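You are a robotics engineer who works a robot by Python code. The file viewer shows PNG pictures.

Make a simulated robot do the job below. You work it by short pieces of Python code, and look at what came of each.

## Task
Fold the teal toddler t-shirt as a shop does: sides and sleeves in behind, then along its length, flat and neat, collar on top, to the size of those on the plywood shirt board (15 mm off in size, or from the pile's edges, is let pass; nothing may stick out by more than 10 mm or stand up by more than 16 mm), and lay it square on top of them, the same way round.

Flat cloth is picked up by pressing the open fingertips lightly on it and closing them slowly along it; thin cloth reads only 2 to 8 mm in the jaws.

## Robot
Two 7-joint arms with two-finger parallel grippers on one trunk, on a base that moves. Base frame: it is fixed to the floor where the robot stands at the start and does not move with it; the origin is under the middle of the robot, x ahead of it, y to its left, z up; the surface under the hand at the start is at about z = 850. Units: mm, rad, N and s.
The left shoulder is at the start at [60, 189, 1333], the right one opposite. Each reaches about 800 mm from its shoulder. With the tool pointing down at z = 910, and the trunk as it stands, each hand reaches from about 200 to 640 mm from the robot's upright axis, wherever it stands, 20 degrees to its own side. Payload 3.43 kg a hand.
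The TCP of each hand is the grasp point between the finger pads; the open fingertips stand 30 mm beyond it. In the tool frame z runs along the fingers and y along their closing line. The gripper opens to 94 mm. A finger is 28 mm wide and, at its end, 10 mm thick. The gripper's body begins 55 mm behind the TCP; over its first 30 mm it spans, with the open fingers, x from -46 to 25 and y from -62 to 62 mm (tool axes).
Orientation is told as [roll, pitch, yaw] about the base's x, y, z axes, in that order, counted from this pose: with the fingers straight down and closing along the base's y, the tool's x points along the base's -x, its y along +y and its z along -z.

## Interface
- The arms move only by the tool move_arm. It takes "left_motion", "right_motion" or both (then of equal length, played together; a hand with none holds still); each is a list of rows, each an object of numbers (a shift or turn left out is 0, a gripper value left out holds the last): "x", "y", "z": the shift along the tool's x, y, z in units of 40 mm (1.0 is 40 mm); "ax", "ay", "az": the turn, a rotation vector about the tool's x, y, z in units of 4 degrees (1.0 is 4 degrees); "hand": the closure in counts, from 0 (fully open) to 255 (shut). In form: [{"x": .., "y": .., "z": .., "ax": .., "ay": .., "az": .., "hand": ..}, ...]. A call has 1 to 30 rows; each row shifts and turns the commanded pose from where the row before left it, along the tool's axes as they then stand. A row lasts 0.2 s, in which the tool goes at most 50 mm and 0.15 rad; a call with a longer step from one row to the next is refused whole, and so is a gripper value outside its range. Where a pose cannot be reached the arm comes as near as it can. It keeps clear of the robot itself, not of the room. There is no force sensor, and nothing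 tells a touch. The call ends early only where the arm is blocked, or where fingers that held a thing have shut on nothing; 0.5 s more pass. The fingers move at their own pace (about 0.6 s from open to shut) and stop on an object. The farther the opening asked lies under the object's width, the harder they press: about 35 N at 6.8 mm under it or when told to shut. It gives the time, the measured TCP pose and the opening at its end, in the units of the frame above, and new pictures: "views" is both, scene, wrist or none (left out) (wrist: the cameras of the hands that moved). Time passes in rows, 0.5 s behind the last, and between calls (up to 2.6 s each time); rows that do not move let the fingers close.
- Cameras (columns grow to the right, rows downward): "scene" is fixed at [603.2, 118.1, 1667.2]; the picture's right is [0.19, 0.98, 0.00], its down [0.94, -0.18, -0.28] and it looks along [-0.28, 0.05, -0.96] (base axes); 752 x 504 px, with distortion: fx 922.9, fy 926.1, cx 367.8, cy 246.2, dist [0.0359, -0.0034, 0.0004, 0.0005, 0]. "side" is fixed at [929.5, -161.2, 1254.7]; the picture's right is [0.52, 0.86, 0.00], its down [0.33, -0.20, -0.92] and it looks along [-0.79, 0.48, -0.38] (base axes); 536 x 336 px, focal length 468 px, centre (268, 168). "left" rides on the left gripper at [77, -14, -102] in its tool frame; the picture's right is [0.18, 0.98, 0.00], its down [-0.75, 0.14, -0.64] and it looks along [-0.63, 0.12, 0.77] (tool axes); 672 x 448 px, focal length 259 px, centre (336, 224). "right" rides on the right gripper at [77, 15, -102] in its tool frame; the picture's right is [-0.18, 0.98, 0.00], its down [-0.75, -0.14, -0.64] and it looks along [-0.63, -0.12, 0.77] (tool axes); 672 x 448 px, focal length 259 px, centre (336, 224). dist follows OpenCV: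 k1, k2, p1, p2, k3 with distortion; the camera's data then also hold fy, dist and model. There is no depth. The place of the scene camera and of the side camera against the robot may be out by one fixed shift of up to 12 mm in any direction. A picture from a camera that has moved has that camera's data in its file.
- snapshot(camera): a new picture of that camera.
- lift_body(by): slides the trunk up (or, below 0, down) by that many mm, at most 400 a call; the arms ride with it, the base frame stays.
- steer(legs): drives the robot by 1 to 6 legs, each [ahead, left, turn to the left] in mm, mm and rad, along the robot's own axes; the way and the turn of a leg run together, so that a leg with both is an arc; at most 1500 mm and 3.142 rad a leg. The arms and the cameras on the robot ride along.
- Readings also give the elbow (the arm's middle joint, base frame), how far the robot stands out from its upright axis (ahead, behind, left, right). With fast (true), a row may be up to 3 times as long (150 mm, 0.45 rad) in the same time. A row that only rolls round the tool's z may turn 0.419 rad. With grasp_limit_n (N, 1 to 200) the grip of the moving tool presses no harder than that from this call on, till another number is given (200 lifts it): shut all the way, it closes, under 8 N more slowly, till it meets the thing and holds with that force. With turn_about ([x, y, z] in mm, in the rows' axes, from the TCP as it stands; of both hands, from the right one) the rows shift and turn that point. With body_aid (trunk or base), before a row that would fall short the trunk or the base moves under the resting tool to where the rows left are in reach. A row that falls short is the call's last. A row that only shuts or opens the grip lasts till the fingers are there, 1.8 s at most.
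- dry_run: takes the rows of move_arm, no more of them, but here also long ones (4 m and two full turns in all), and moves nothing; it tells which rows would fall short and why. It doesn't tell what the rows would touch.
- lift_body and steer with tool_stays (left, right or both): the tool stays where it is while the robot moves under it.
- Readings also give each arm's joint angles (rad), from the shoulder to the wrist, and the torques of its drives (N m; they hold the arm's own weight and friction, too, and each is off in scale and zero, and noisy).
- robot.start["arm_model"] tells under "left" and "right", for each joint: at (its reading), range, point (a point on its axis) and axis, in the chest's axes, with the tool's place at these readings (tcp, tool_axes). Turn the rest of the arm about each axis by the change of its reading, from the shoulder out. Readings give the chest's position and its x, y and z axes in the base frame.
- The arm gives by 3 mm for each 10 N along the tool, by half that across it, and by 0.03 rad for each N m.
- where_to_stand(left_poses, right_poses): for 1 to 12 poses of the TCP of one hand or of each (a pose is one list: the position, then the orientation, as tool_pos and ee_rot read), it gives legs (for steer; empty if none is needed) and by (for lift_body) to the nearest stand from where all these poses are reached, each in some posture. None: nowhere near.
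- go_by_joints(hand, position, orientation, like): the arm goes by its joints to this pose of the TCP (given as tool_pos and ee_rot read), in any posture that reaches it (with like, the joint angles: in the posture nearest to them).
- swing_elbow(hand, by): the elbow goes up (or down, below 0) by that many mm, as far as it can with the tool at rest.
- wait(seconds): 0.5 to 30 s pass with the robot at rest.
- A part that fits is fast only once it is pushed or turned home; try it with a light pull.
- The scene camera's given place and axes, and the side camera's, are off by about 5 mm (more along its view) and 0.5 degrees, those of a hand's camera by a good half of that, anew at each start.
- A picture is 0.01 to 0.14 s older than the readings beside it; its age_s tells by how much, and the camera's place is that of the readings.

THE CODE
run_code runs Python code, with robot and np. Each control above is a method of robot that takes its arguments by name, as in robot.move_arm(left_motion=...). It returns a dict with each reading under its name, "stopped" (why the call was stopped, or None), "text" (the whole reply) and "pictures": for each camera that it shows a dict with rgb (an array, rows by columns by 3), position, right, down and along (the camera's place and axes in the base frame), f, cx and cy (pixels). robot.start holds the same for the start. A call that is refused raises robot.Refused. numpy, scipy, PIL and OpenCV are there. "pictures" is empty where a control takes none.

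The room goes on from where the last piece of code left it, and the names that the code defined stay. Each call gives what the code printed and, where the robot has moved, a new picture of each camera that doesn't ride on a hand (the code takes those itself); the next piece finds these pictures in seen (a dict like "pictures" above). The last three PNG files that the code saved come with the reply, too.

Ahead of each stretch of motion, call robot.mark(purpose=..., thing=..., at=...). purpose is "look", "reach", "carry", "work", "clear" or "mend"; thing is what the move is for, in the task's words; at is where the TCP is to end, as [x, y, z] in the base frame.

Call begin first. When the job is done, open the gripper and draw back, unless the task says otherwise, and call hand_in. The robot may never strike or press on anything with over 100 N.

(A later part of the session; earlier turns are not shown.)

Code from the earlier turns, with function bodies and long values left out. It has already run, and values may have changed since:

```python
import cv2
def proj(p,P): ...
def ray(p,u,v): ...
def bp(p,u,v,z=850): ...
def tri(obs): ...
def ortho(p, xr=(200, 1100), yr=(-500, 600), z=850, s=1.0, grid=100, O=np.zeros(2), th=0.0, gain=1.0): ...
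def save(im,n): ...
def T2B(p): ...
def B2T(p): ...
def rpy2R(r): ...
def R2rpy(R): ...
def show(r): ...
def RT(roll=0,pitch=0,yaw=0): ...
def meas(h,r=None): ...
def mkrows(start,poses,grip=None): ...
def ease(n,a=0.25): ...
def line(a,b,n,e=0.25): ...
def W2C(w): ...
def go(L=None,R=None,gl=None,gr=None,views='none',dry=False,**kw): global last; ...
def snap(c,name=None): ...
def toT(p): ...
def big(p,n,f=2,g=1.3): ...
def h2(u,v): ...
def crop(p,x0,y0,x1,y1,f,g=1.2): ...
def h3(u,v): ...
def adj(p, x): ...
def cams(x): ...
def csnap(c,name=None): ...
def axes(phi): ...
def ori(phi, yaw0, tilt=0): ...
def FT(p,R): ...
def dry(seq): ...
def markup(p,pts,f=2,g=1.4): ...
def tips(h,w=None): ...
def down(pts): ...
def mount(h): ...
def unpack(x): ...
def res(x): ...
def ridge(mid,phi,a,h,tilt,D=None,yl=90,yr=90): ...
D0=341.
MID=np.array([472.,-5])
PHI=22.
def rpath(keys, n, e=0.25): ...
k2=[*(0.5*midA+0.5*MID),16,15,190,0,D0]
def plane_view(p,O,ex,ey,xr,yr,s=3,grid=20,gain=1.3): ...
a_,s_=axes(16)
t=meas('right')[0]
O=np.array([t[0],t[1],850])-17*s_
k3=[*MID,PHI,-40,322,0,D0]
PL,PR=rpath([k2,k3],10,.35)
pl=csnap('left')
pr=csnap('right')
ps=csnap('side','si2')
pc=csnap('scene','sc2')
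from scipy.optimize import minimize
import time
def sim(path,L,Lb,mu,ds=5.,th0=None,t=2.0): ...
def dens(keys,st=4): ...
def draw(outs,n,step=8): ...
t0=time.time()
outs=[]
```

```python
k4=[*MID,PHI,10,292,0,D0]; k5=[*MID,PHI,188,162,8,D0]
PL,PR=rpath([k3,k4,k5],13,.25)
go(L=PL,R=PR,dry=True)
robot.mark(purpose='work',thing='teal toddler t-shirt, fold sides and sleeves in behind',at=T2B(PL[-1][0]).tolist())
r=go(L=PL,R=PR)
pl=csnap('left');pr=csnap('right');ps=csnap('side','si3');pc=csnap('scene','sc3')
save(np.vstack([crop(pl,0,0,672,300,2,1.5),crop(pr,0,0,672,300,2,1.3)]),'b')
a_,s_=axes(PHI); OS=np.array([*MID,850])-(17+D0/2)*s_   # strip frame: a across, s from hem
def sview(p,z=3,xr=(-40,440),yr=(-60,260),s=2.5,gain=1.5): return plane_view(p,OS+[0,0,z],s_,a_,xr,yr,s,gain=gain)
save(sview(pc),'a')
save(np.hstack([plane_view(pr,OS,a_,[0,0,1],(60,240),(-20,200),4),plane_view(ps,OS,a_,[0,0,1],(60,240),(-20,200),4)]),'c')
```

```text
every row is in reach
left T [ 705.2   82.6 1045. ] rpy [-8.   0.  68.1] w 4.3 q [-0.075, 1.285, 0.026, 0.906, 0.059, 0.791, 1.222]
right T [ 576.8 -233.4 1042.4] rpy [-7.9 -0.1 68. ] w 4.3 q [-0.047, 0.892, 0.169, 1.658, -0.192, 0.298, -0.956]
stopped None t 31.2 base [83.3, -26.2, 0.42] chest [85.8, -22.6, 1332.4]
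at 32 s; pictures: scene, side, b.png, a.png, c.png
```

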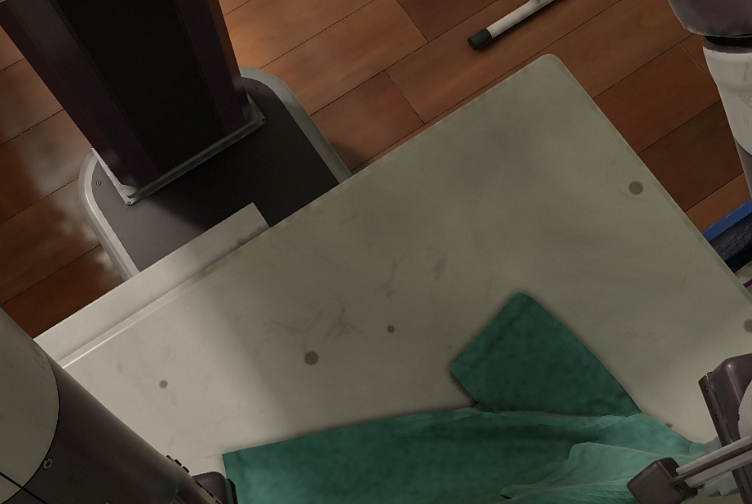

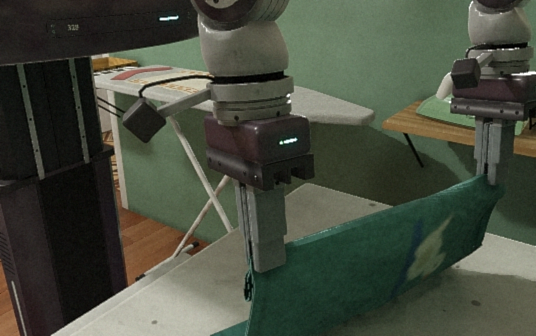

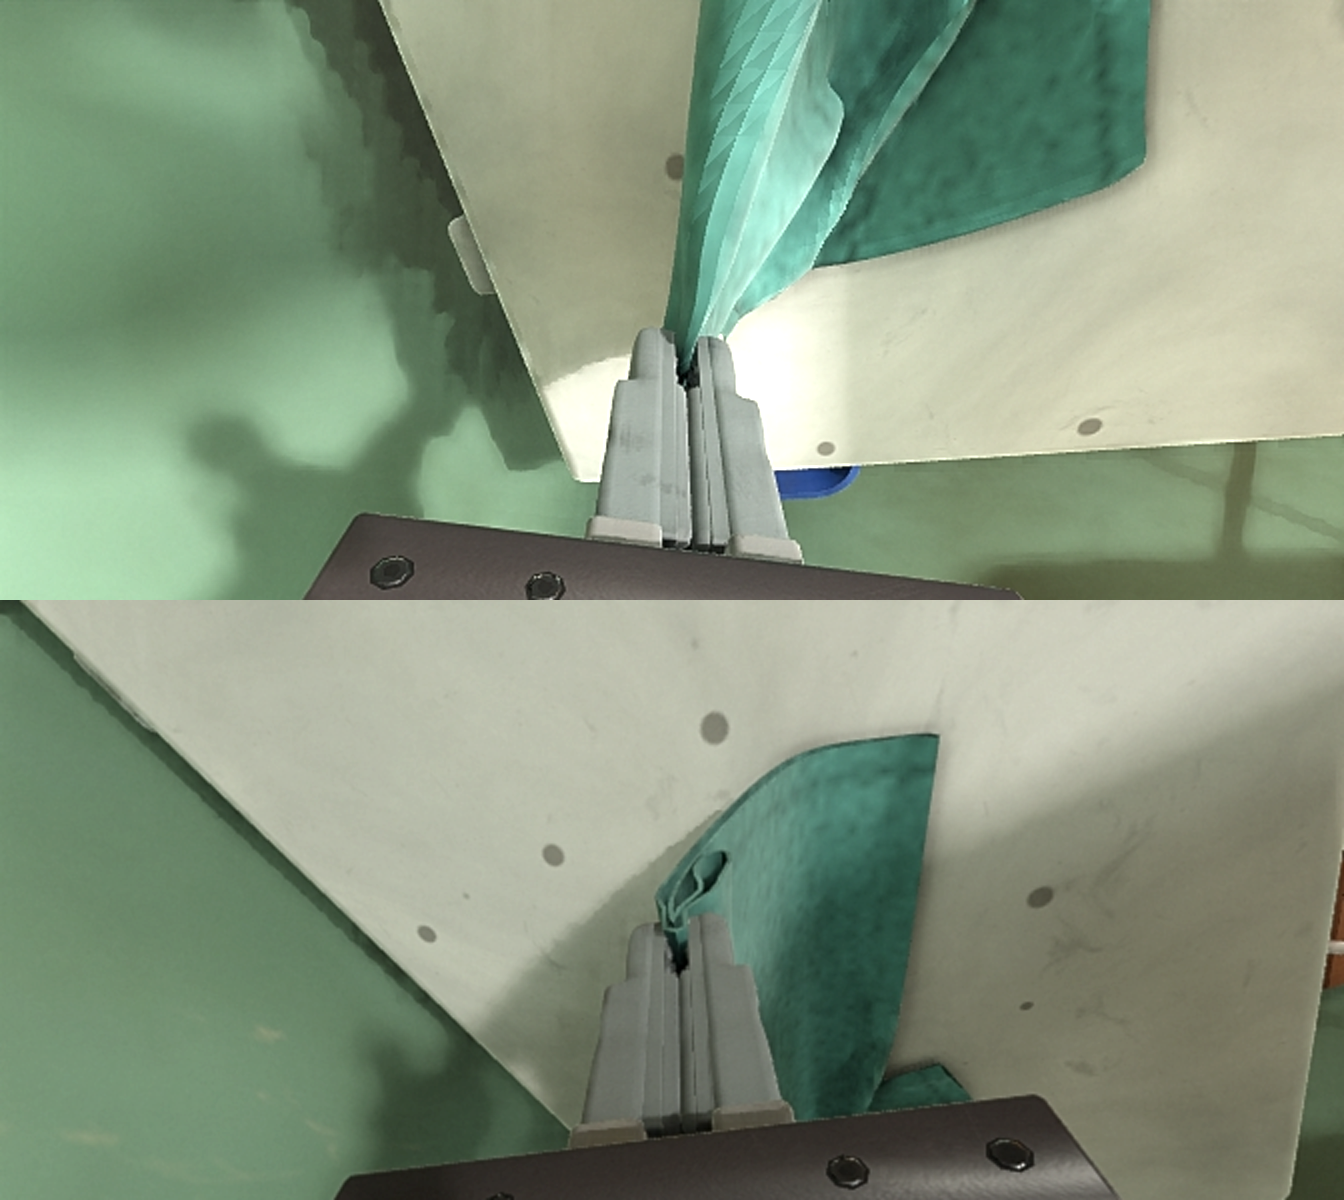

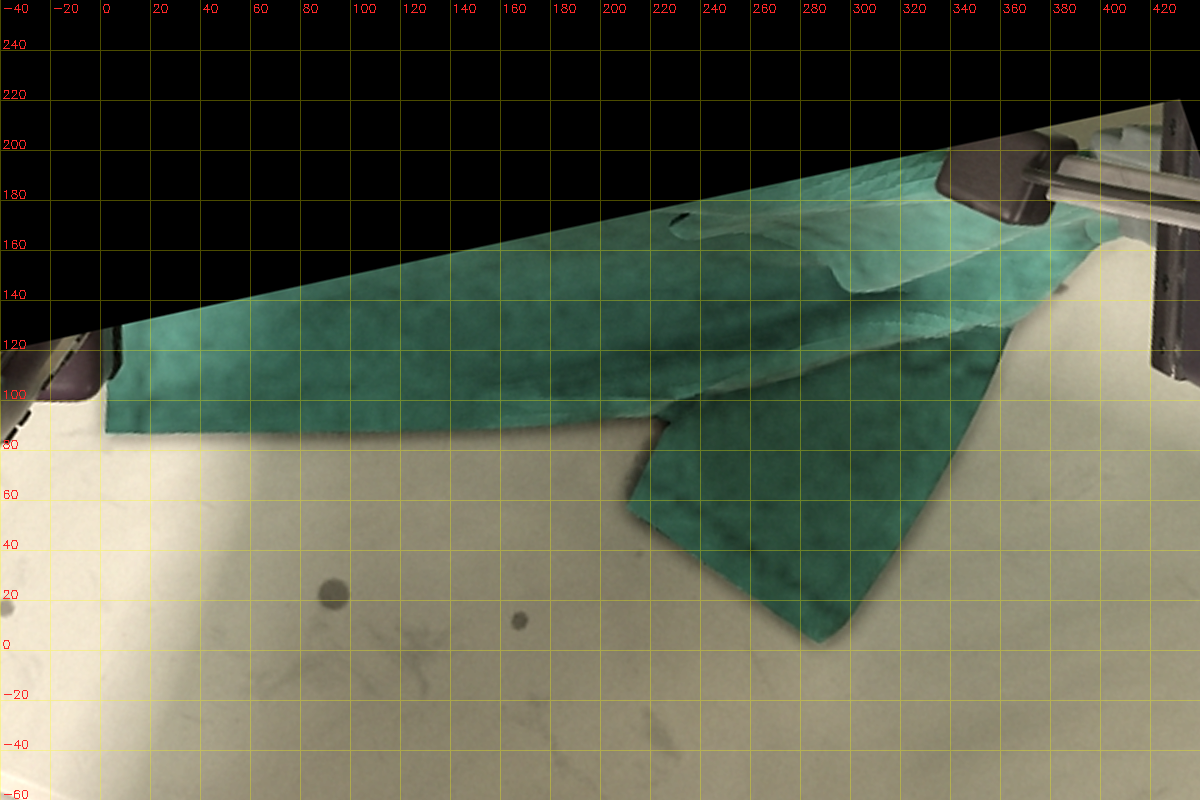

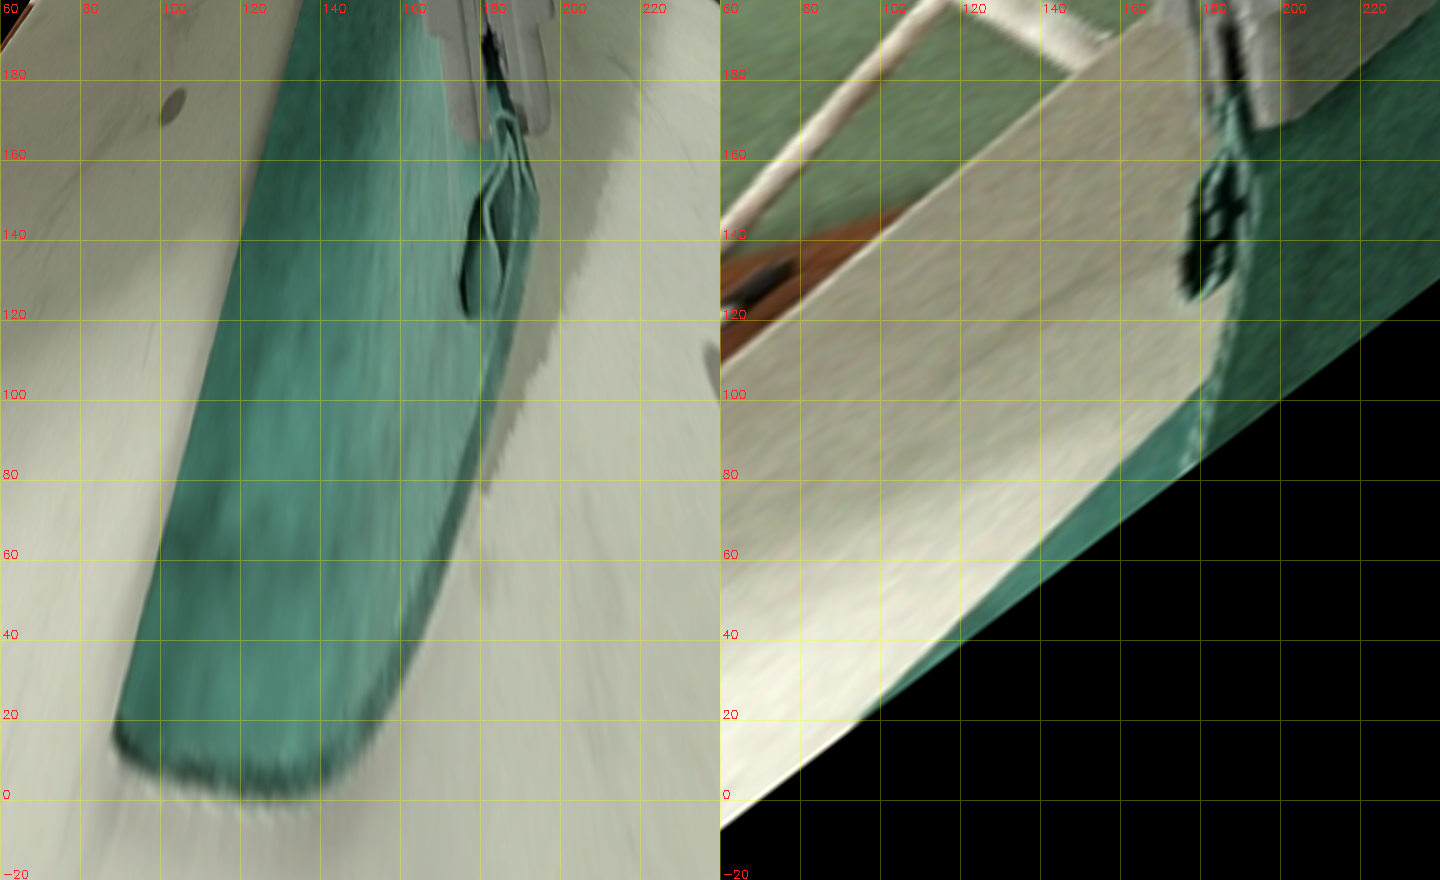

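```python
def sa(X): X=np.asarray(X)-OS; return np.array([X@s_,X@a_,X[2]])
X,e=tri([(pl,*h2(843,112)),(pc,572,447)]); print('near sleeve tip s,a,h',sa(X),e)
X,e=tri([(pl,*h2(1145,160)),(pc,520,293)]); print('far sleeve tip',sa(X),e)
k6=[*MID,PHI,130,160,8,D0]; k7=[*MID,PHI,108,141,10,D0]
PL,PR=rpath([k5,k6,k7],7,.3)
go(L=PL,R=PR,dry=True)
robot.mark(purpose='work',thing='teal toddler t-shirt, fold sides and sleeves in behind',at=T2B(PL[-1][0]).tolist())
r=go(L=PL,R=PR)
pl=csnap('left');pr=csnap('right');ps=csnap('side','si4');pc=csnap('scene','sc4')
save(np.vstack([crop(pl,0,0,672,300,2,1.5),crop(pr,0,0,672,300,2,1.3)]),'b')
save(sview(pc),'a')
save(np.hstack([plane_view(pr,OS,a_,[0,0,1],(40,200),(-20,180),4),plane_view(ps,OS,a_,[0,0,1],(40,200),(-20,180),4)]),'c')
```

```text
near sleeve tip s,a,h [293.7 144.8  24.1] [array([-0.7, -1.1]), array([ 0.4, -1.2])]
far sleeve tip [287.1   6.4  10.2] [array([-0.2,  0.7]), array([-0.5,  0.3])]
every row is in reach
left T [ 630.4  113.9 1024.3] rpy [-9.7  0.1 67.9] w 4.3 q [-0.017, 0.997, 0.251, 1.321, 0.154, 0.417, 1.065]
right T [ 501.9 -202.2 1021.5] rpy [-10.   -0.1  68. ] w 4.3 q [-0.157, 0.564, 0.716, 1.623, -0.805, 0.122, -0.234]
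stopped None t 33.3 base [83.3, -26.2, 0.42] chest [85.0, -22.6, 1332.4]
at 34 s; pictures: scene, side, b.png, a.png, c.png
```

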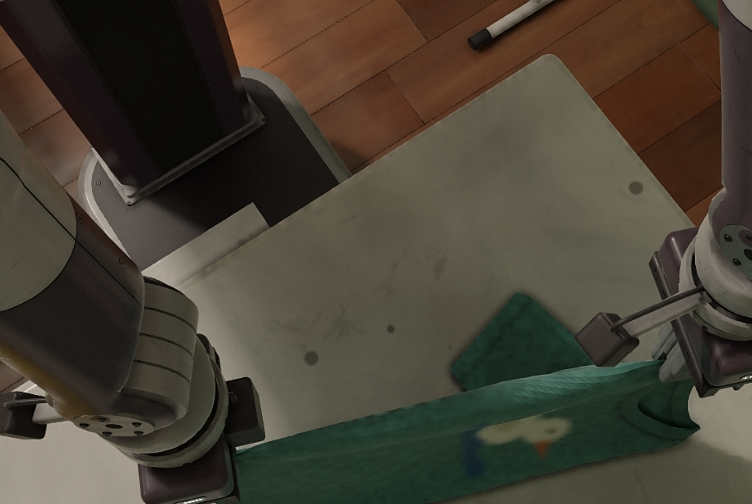

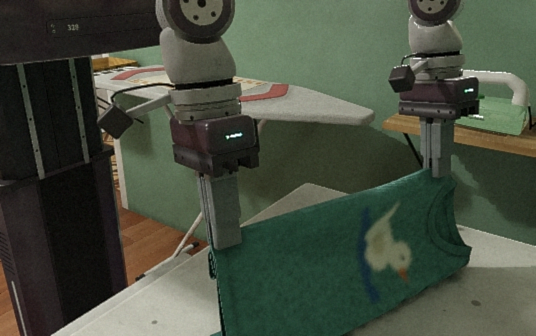

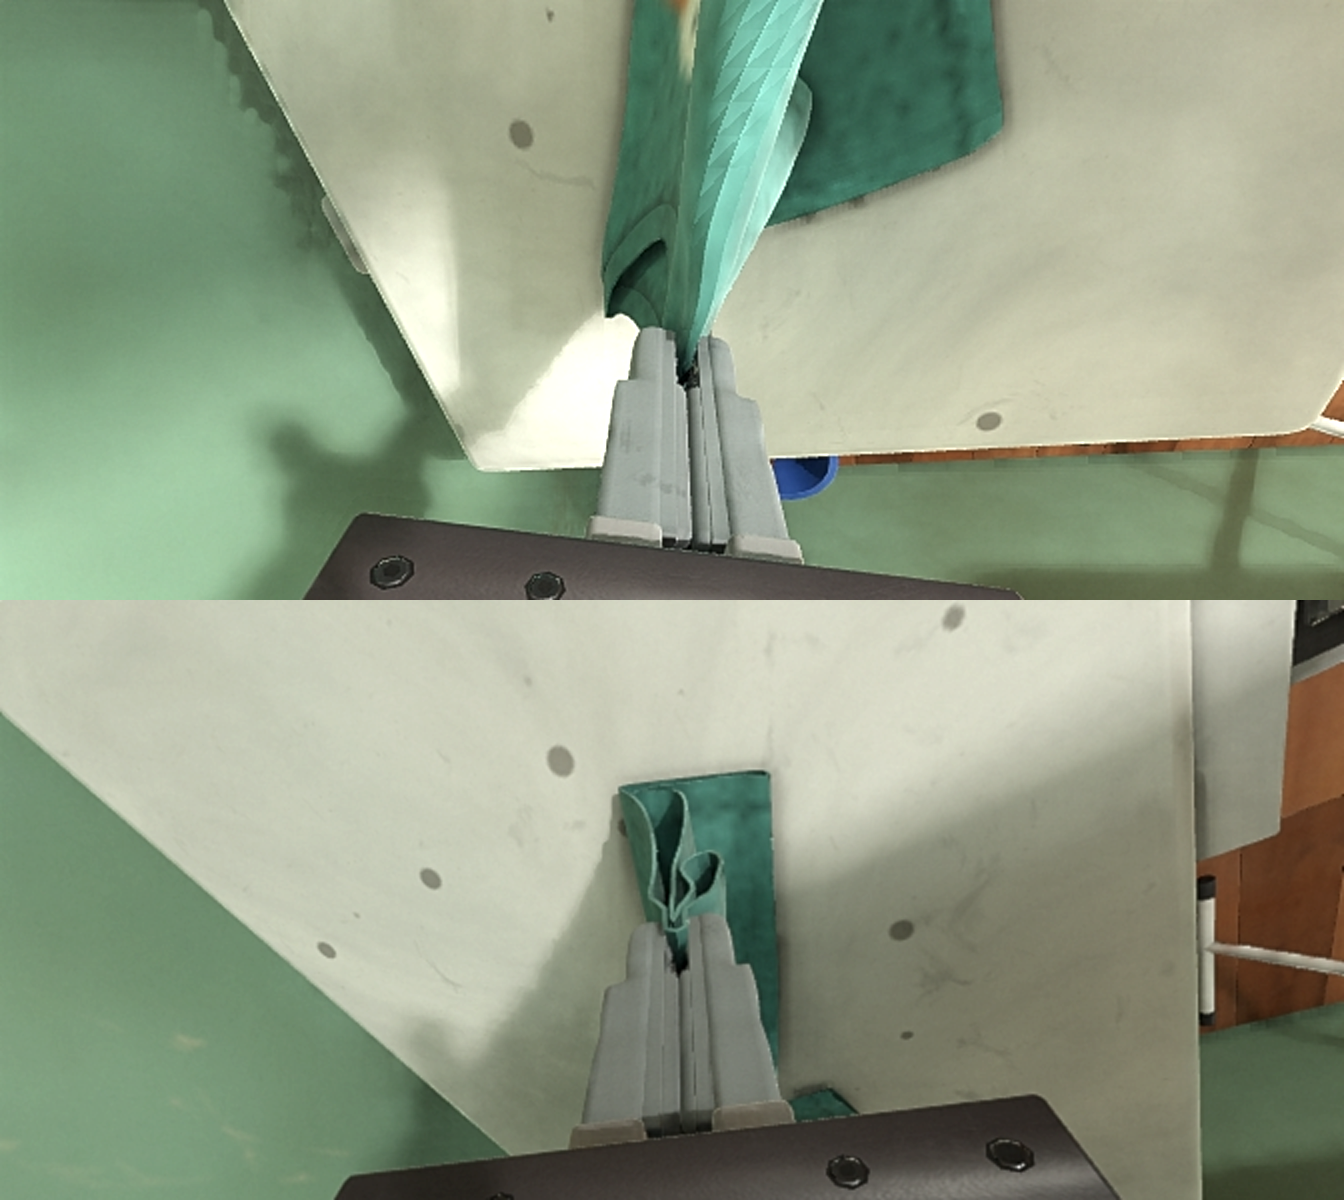

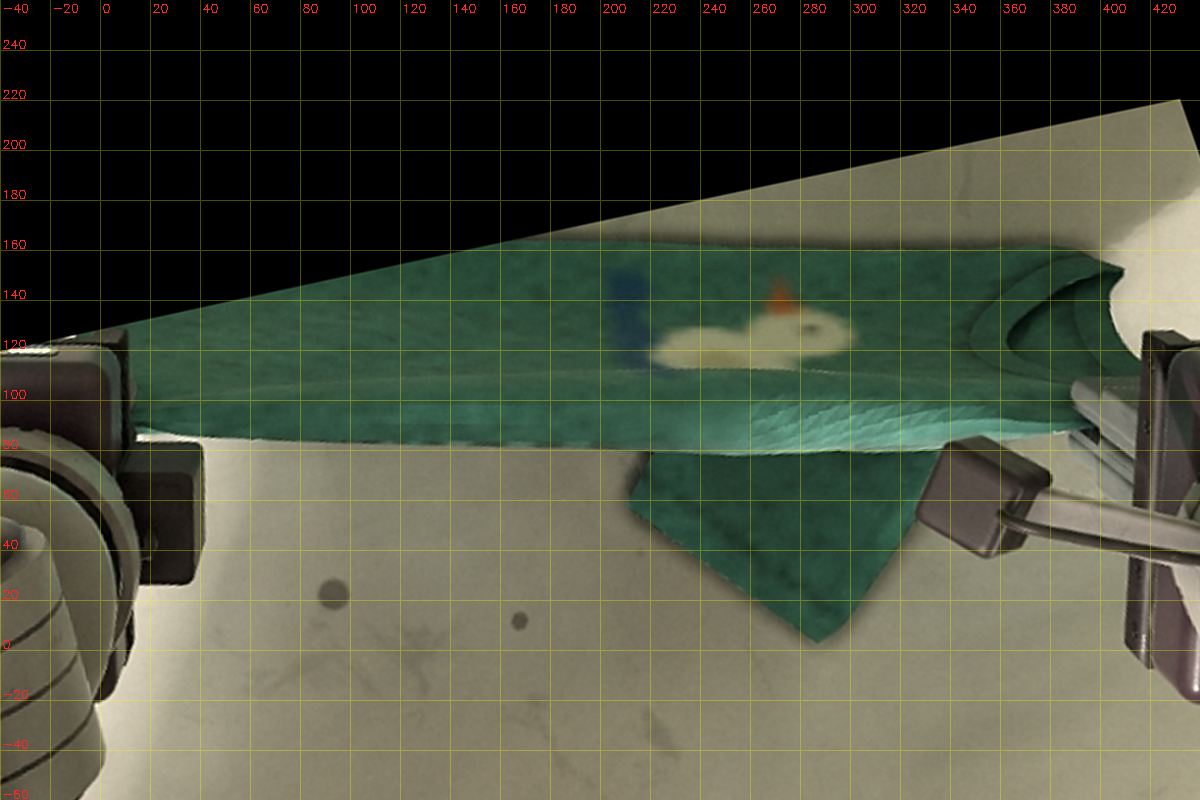

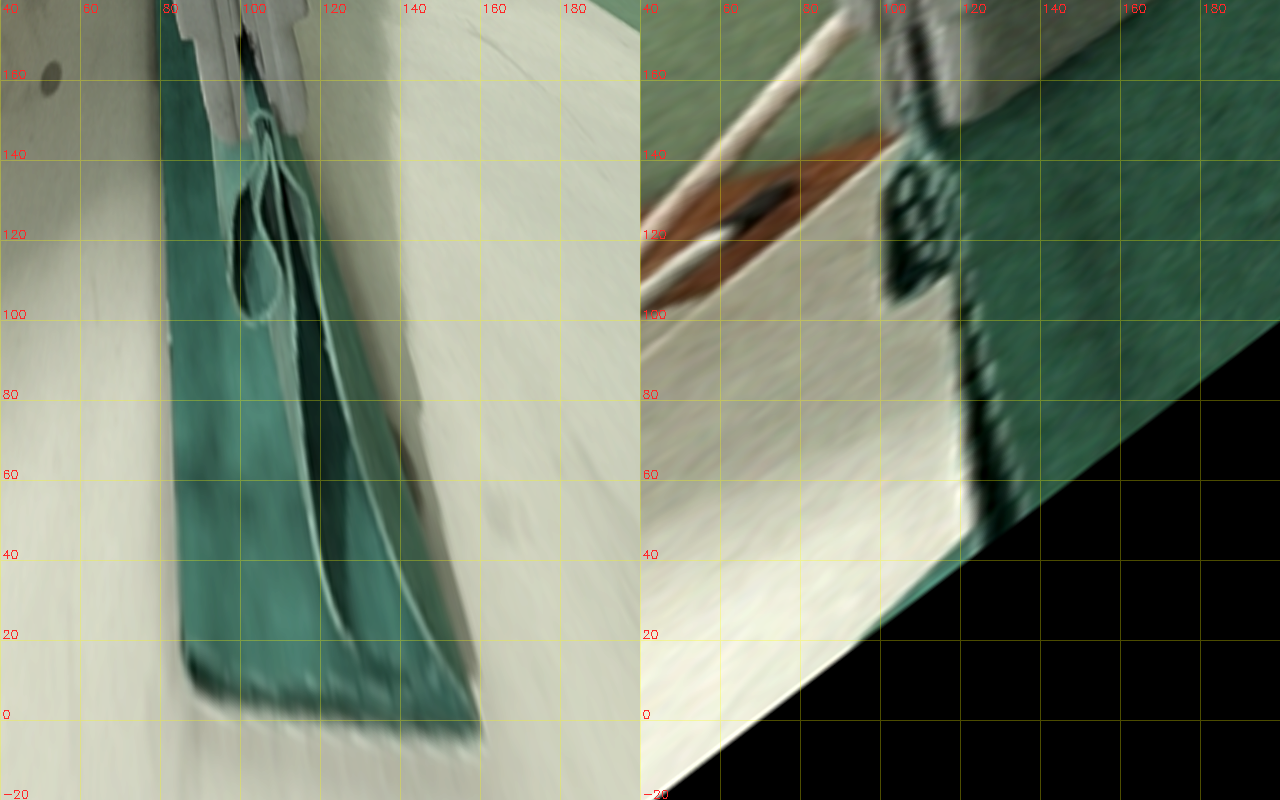

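```python
for uv in [(812,95),(803,78),(790,160),(765,226)]:
    print(uv,[sa(bp(pl,*h2(*uv),850+h)) for h in (5,15,30,50)])
print(sa(pl['position']))
save(crop(pl,320,0,460,180,6,1.8),'a')
save(crop(ps,300,160,500,320,6,1.8),'b')
```

```text
(812, 95) [array([291.9,  83.5,   5. ]), array([291.3,  84.1,  15. ]), array([290.5,  84.9,  30. ]), array([289.5,  86.1,  50. ])]
(803, 78) [array([287. ,  89.1,   5. ]), array([286.6,  89.5,  15. ]), array([286.1,  90. ,  30. ]), array([285.4,  90.7,  50. ])]
(790, 160) [array([317. ,  84.8,   5. ]), array([315.5,  85.3,  15. ]), array([313.4,  86.1,  30. ]), array([310.4,  87.1,  50. ])]
(765, 226) [array([346.8,  87.5,   5. ]), array([344.3,  88. ,  15. ]), array([340.4,  88.6,  30. ]), array([335.3,  89.4,  50. ])]
[277.5  98.8 276. ]
at 34 s; pictures: a.png, b.png
```

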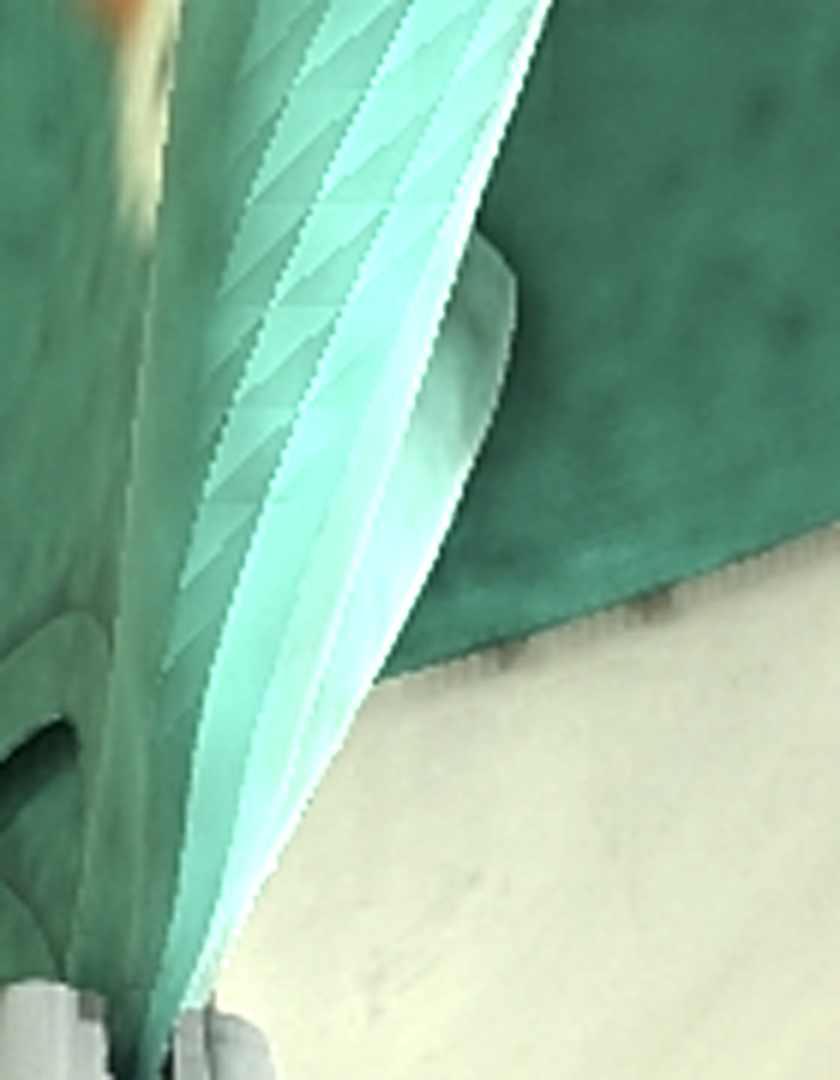

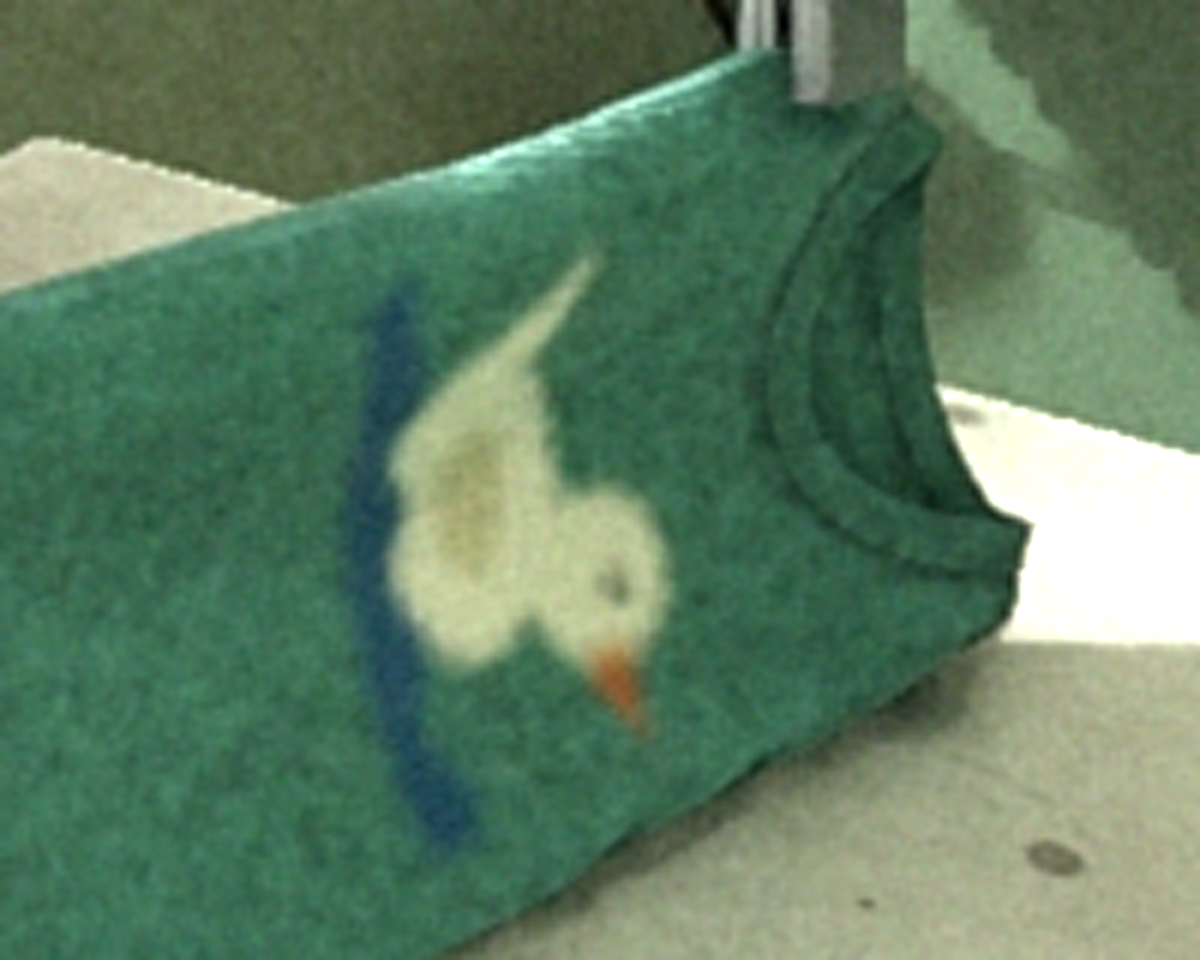

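```python
k8=[*MID,PHI,132,156,10,D0]; k9=[*MID,PHI,166,158,10,D0]; k10=[*MID,PHI,170,148,10,D0]
PL,PR=rpath([k7,k8,k9,k10],7,.3)
go(L=PL,R=PR,dry=True)
robot.mark(purpose='mend',thing='teal toddler t-shirt, near sleeve tip',at=T2B(PL[-1][0]).tolist())
r=go(L=PL,R=PR)
pl=csnap('left');pr=csnap('right');ps=csnap('side','si5');pc=csnap('scene','sc5')
save(np.vstack([crop(pl,0,0,672,300,2,1.5),crop(pr,0,0,672,300,2,1.3)]),'b')
save(sview(pc),'a')
save(np.hstack([plane_view(pr,OS,a_,[0,0,1],(60,220),(-20,180),4),plane_view(pl,OS+[0,0,12],s_,a_,(240,400),(20,220),4,gain=1.7)]),'c')
```

```text
every row is in reach
left T [ 688.2   90.2 1030.6] rpy [-9.9 -0.1 68. ] w 4.3 q [-0.061, 1.194, 0.113, 1.037, 0.089, 0.632, 1.178]
right T [ 559.3 -225.6 1028.7] rpy [-9.9 -0.1 68. ] w 4.3 q [-0.075, 0.867, 0.229, 1.719, -0.421, 0.183, -0.702]
stopped None t 36.2 base [83.3, -26.2, 0.42] chest [85.9, -22.5, 1332.2]
at 37 s; pictures: scene, side, b.png, a.png, c.png
```

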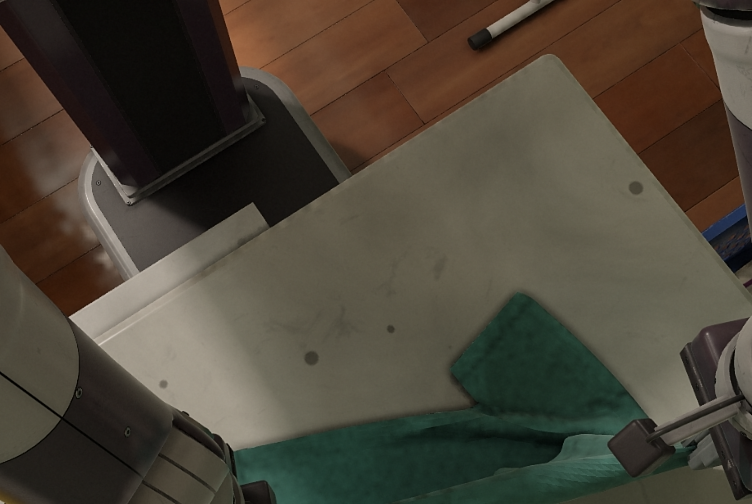

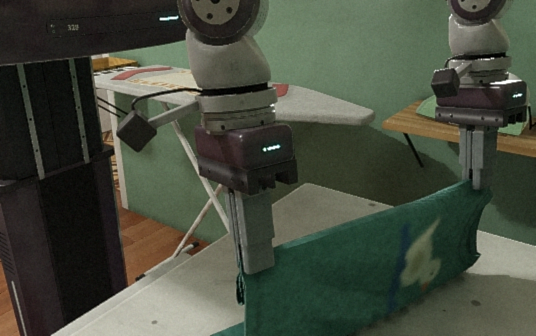

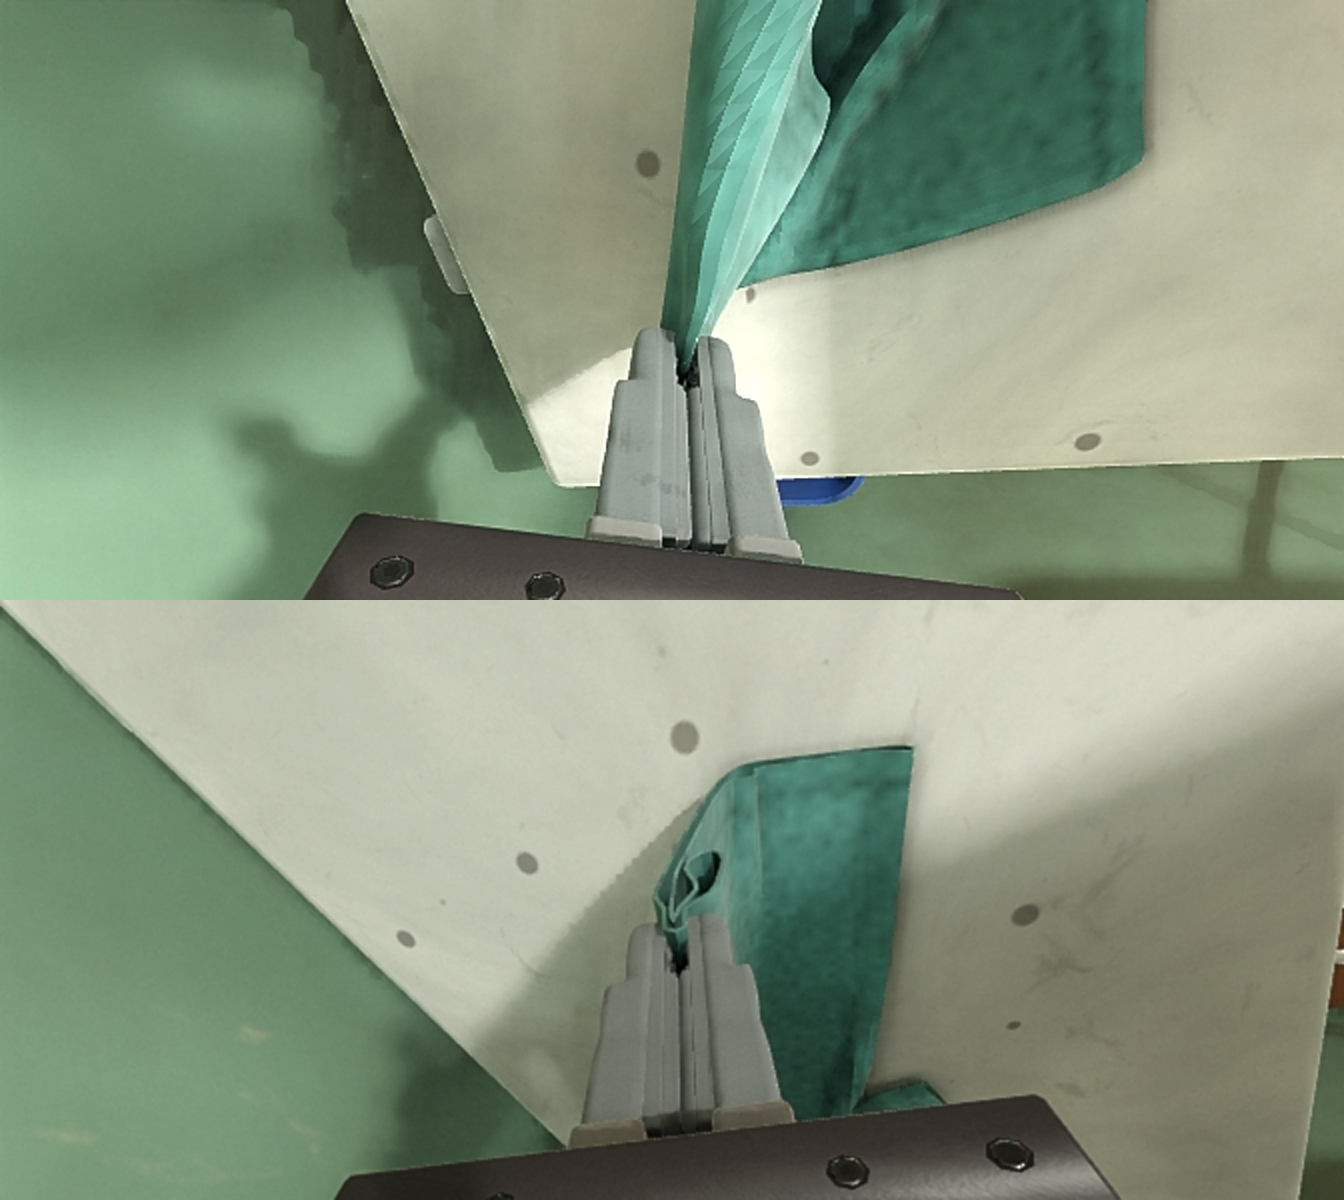

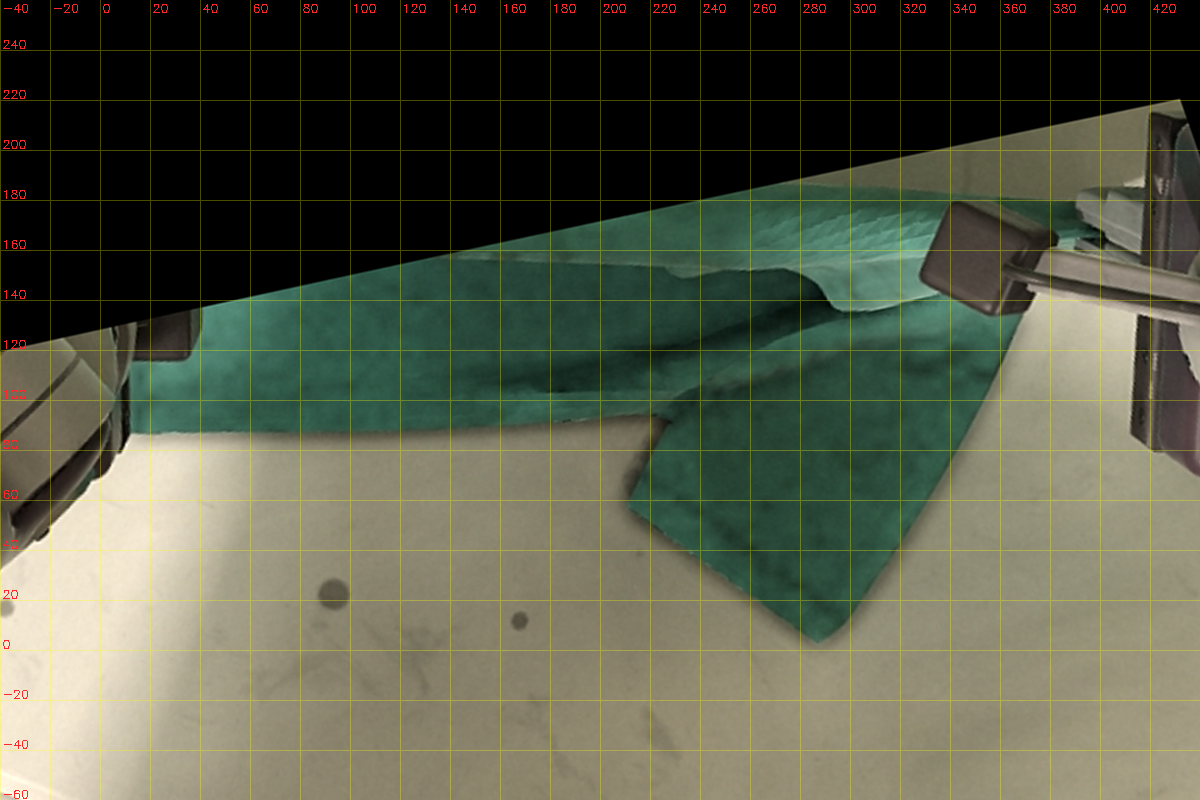

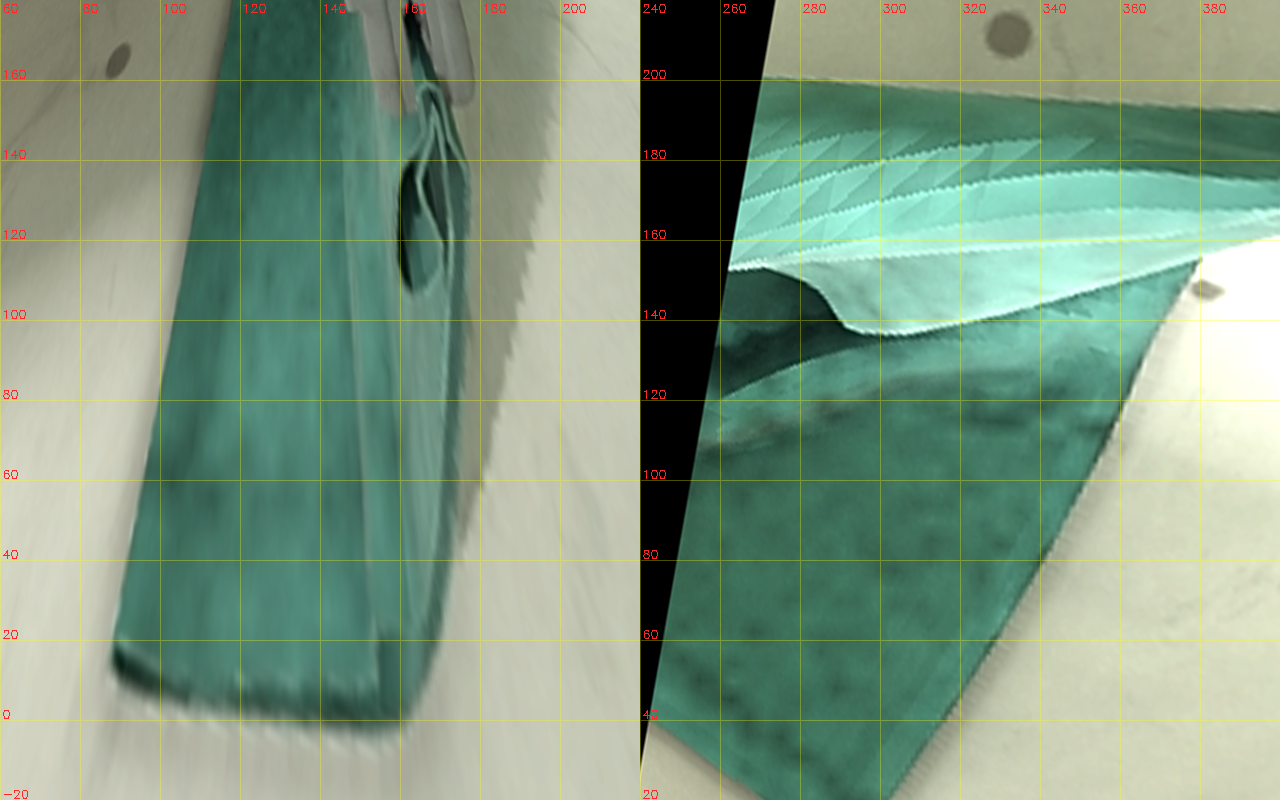

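```python
k11=[*MID,PHI,148,140,10,D0]; k12=[*MID,PHI,120,135,10,D0]; k13=[*MID,PHI,100,124,13,D0]
PL,PR=rpath([k10,k11,k12,k13],7,.3)
go(L=PL,R=PR,dry=True)
robot.mark(purpose='work',thing='teal toddler t-shirt, fold sides and sleeves in behind',at=T2B(PL[-1][0]).tolist())
r=go(L=PL,R=PR)
pl=csnap('left');pr=csnap('right');ps=csnap('side','si6');pc=csnap('scene','sc6')
save(np.vstack([crop(pl,0,0,672,300,2,1.5),crop(pr,0,0,672,300,2,1.3)]),'b')
save(sview(pc),'a')
save(np.hstack([plane_view(pr,OS,a_,[0,0,1],(40,200),(-20,180),4),plane_view(pl,OS+[0,0,12],s_,a_,(240,400),(0,200),4,gain=1.7)]),'c')
```

```text
every row is in reach
left T [ 621.6  117.4 1006.7] rpy [-12.9   0.1  67.9] w 4.3 q [0.0, 0.972, 0.332, 1.351, 0.304, 0.29, 0.902]
right T [ 493.9 -199.4 1003.9] rpy [-12.9   0.   68. ] w 4.3 q [-0.187, 0.403, 1.089, 1.379, -1.005, 0.143, -0.009]
stopped None t 38.5 base [83.3, -26.2, 0.42] chest [85.4, -22.5, 1332.2]
at 39 s; pictures: scene, side, b.png, a.png, c.png
```

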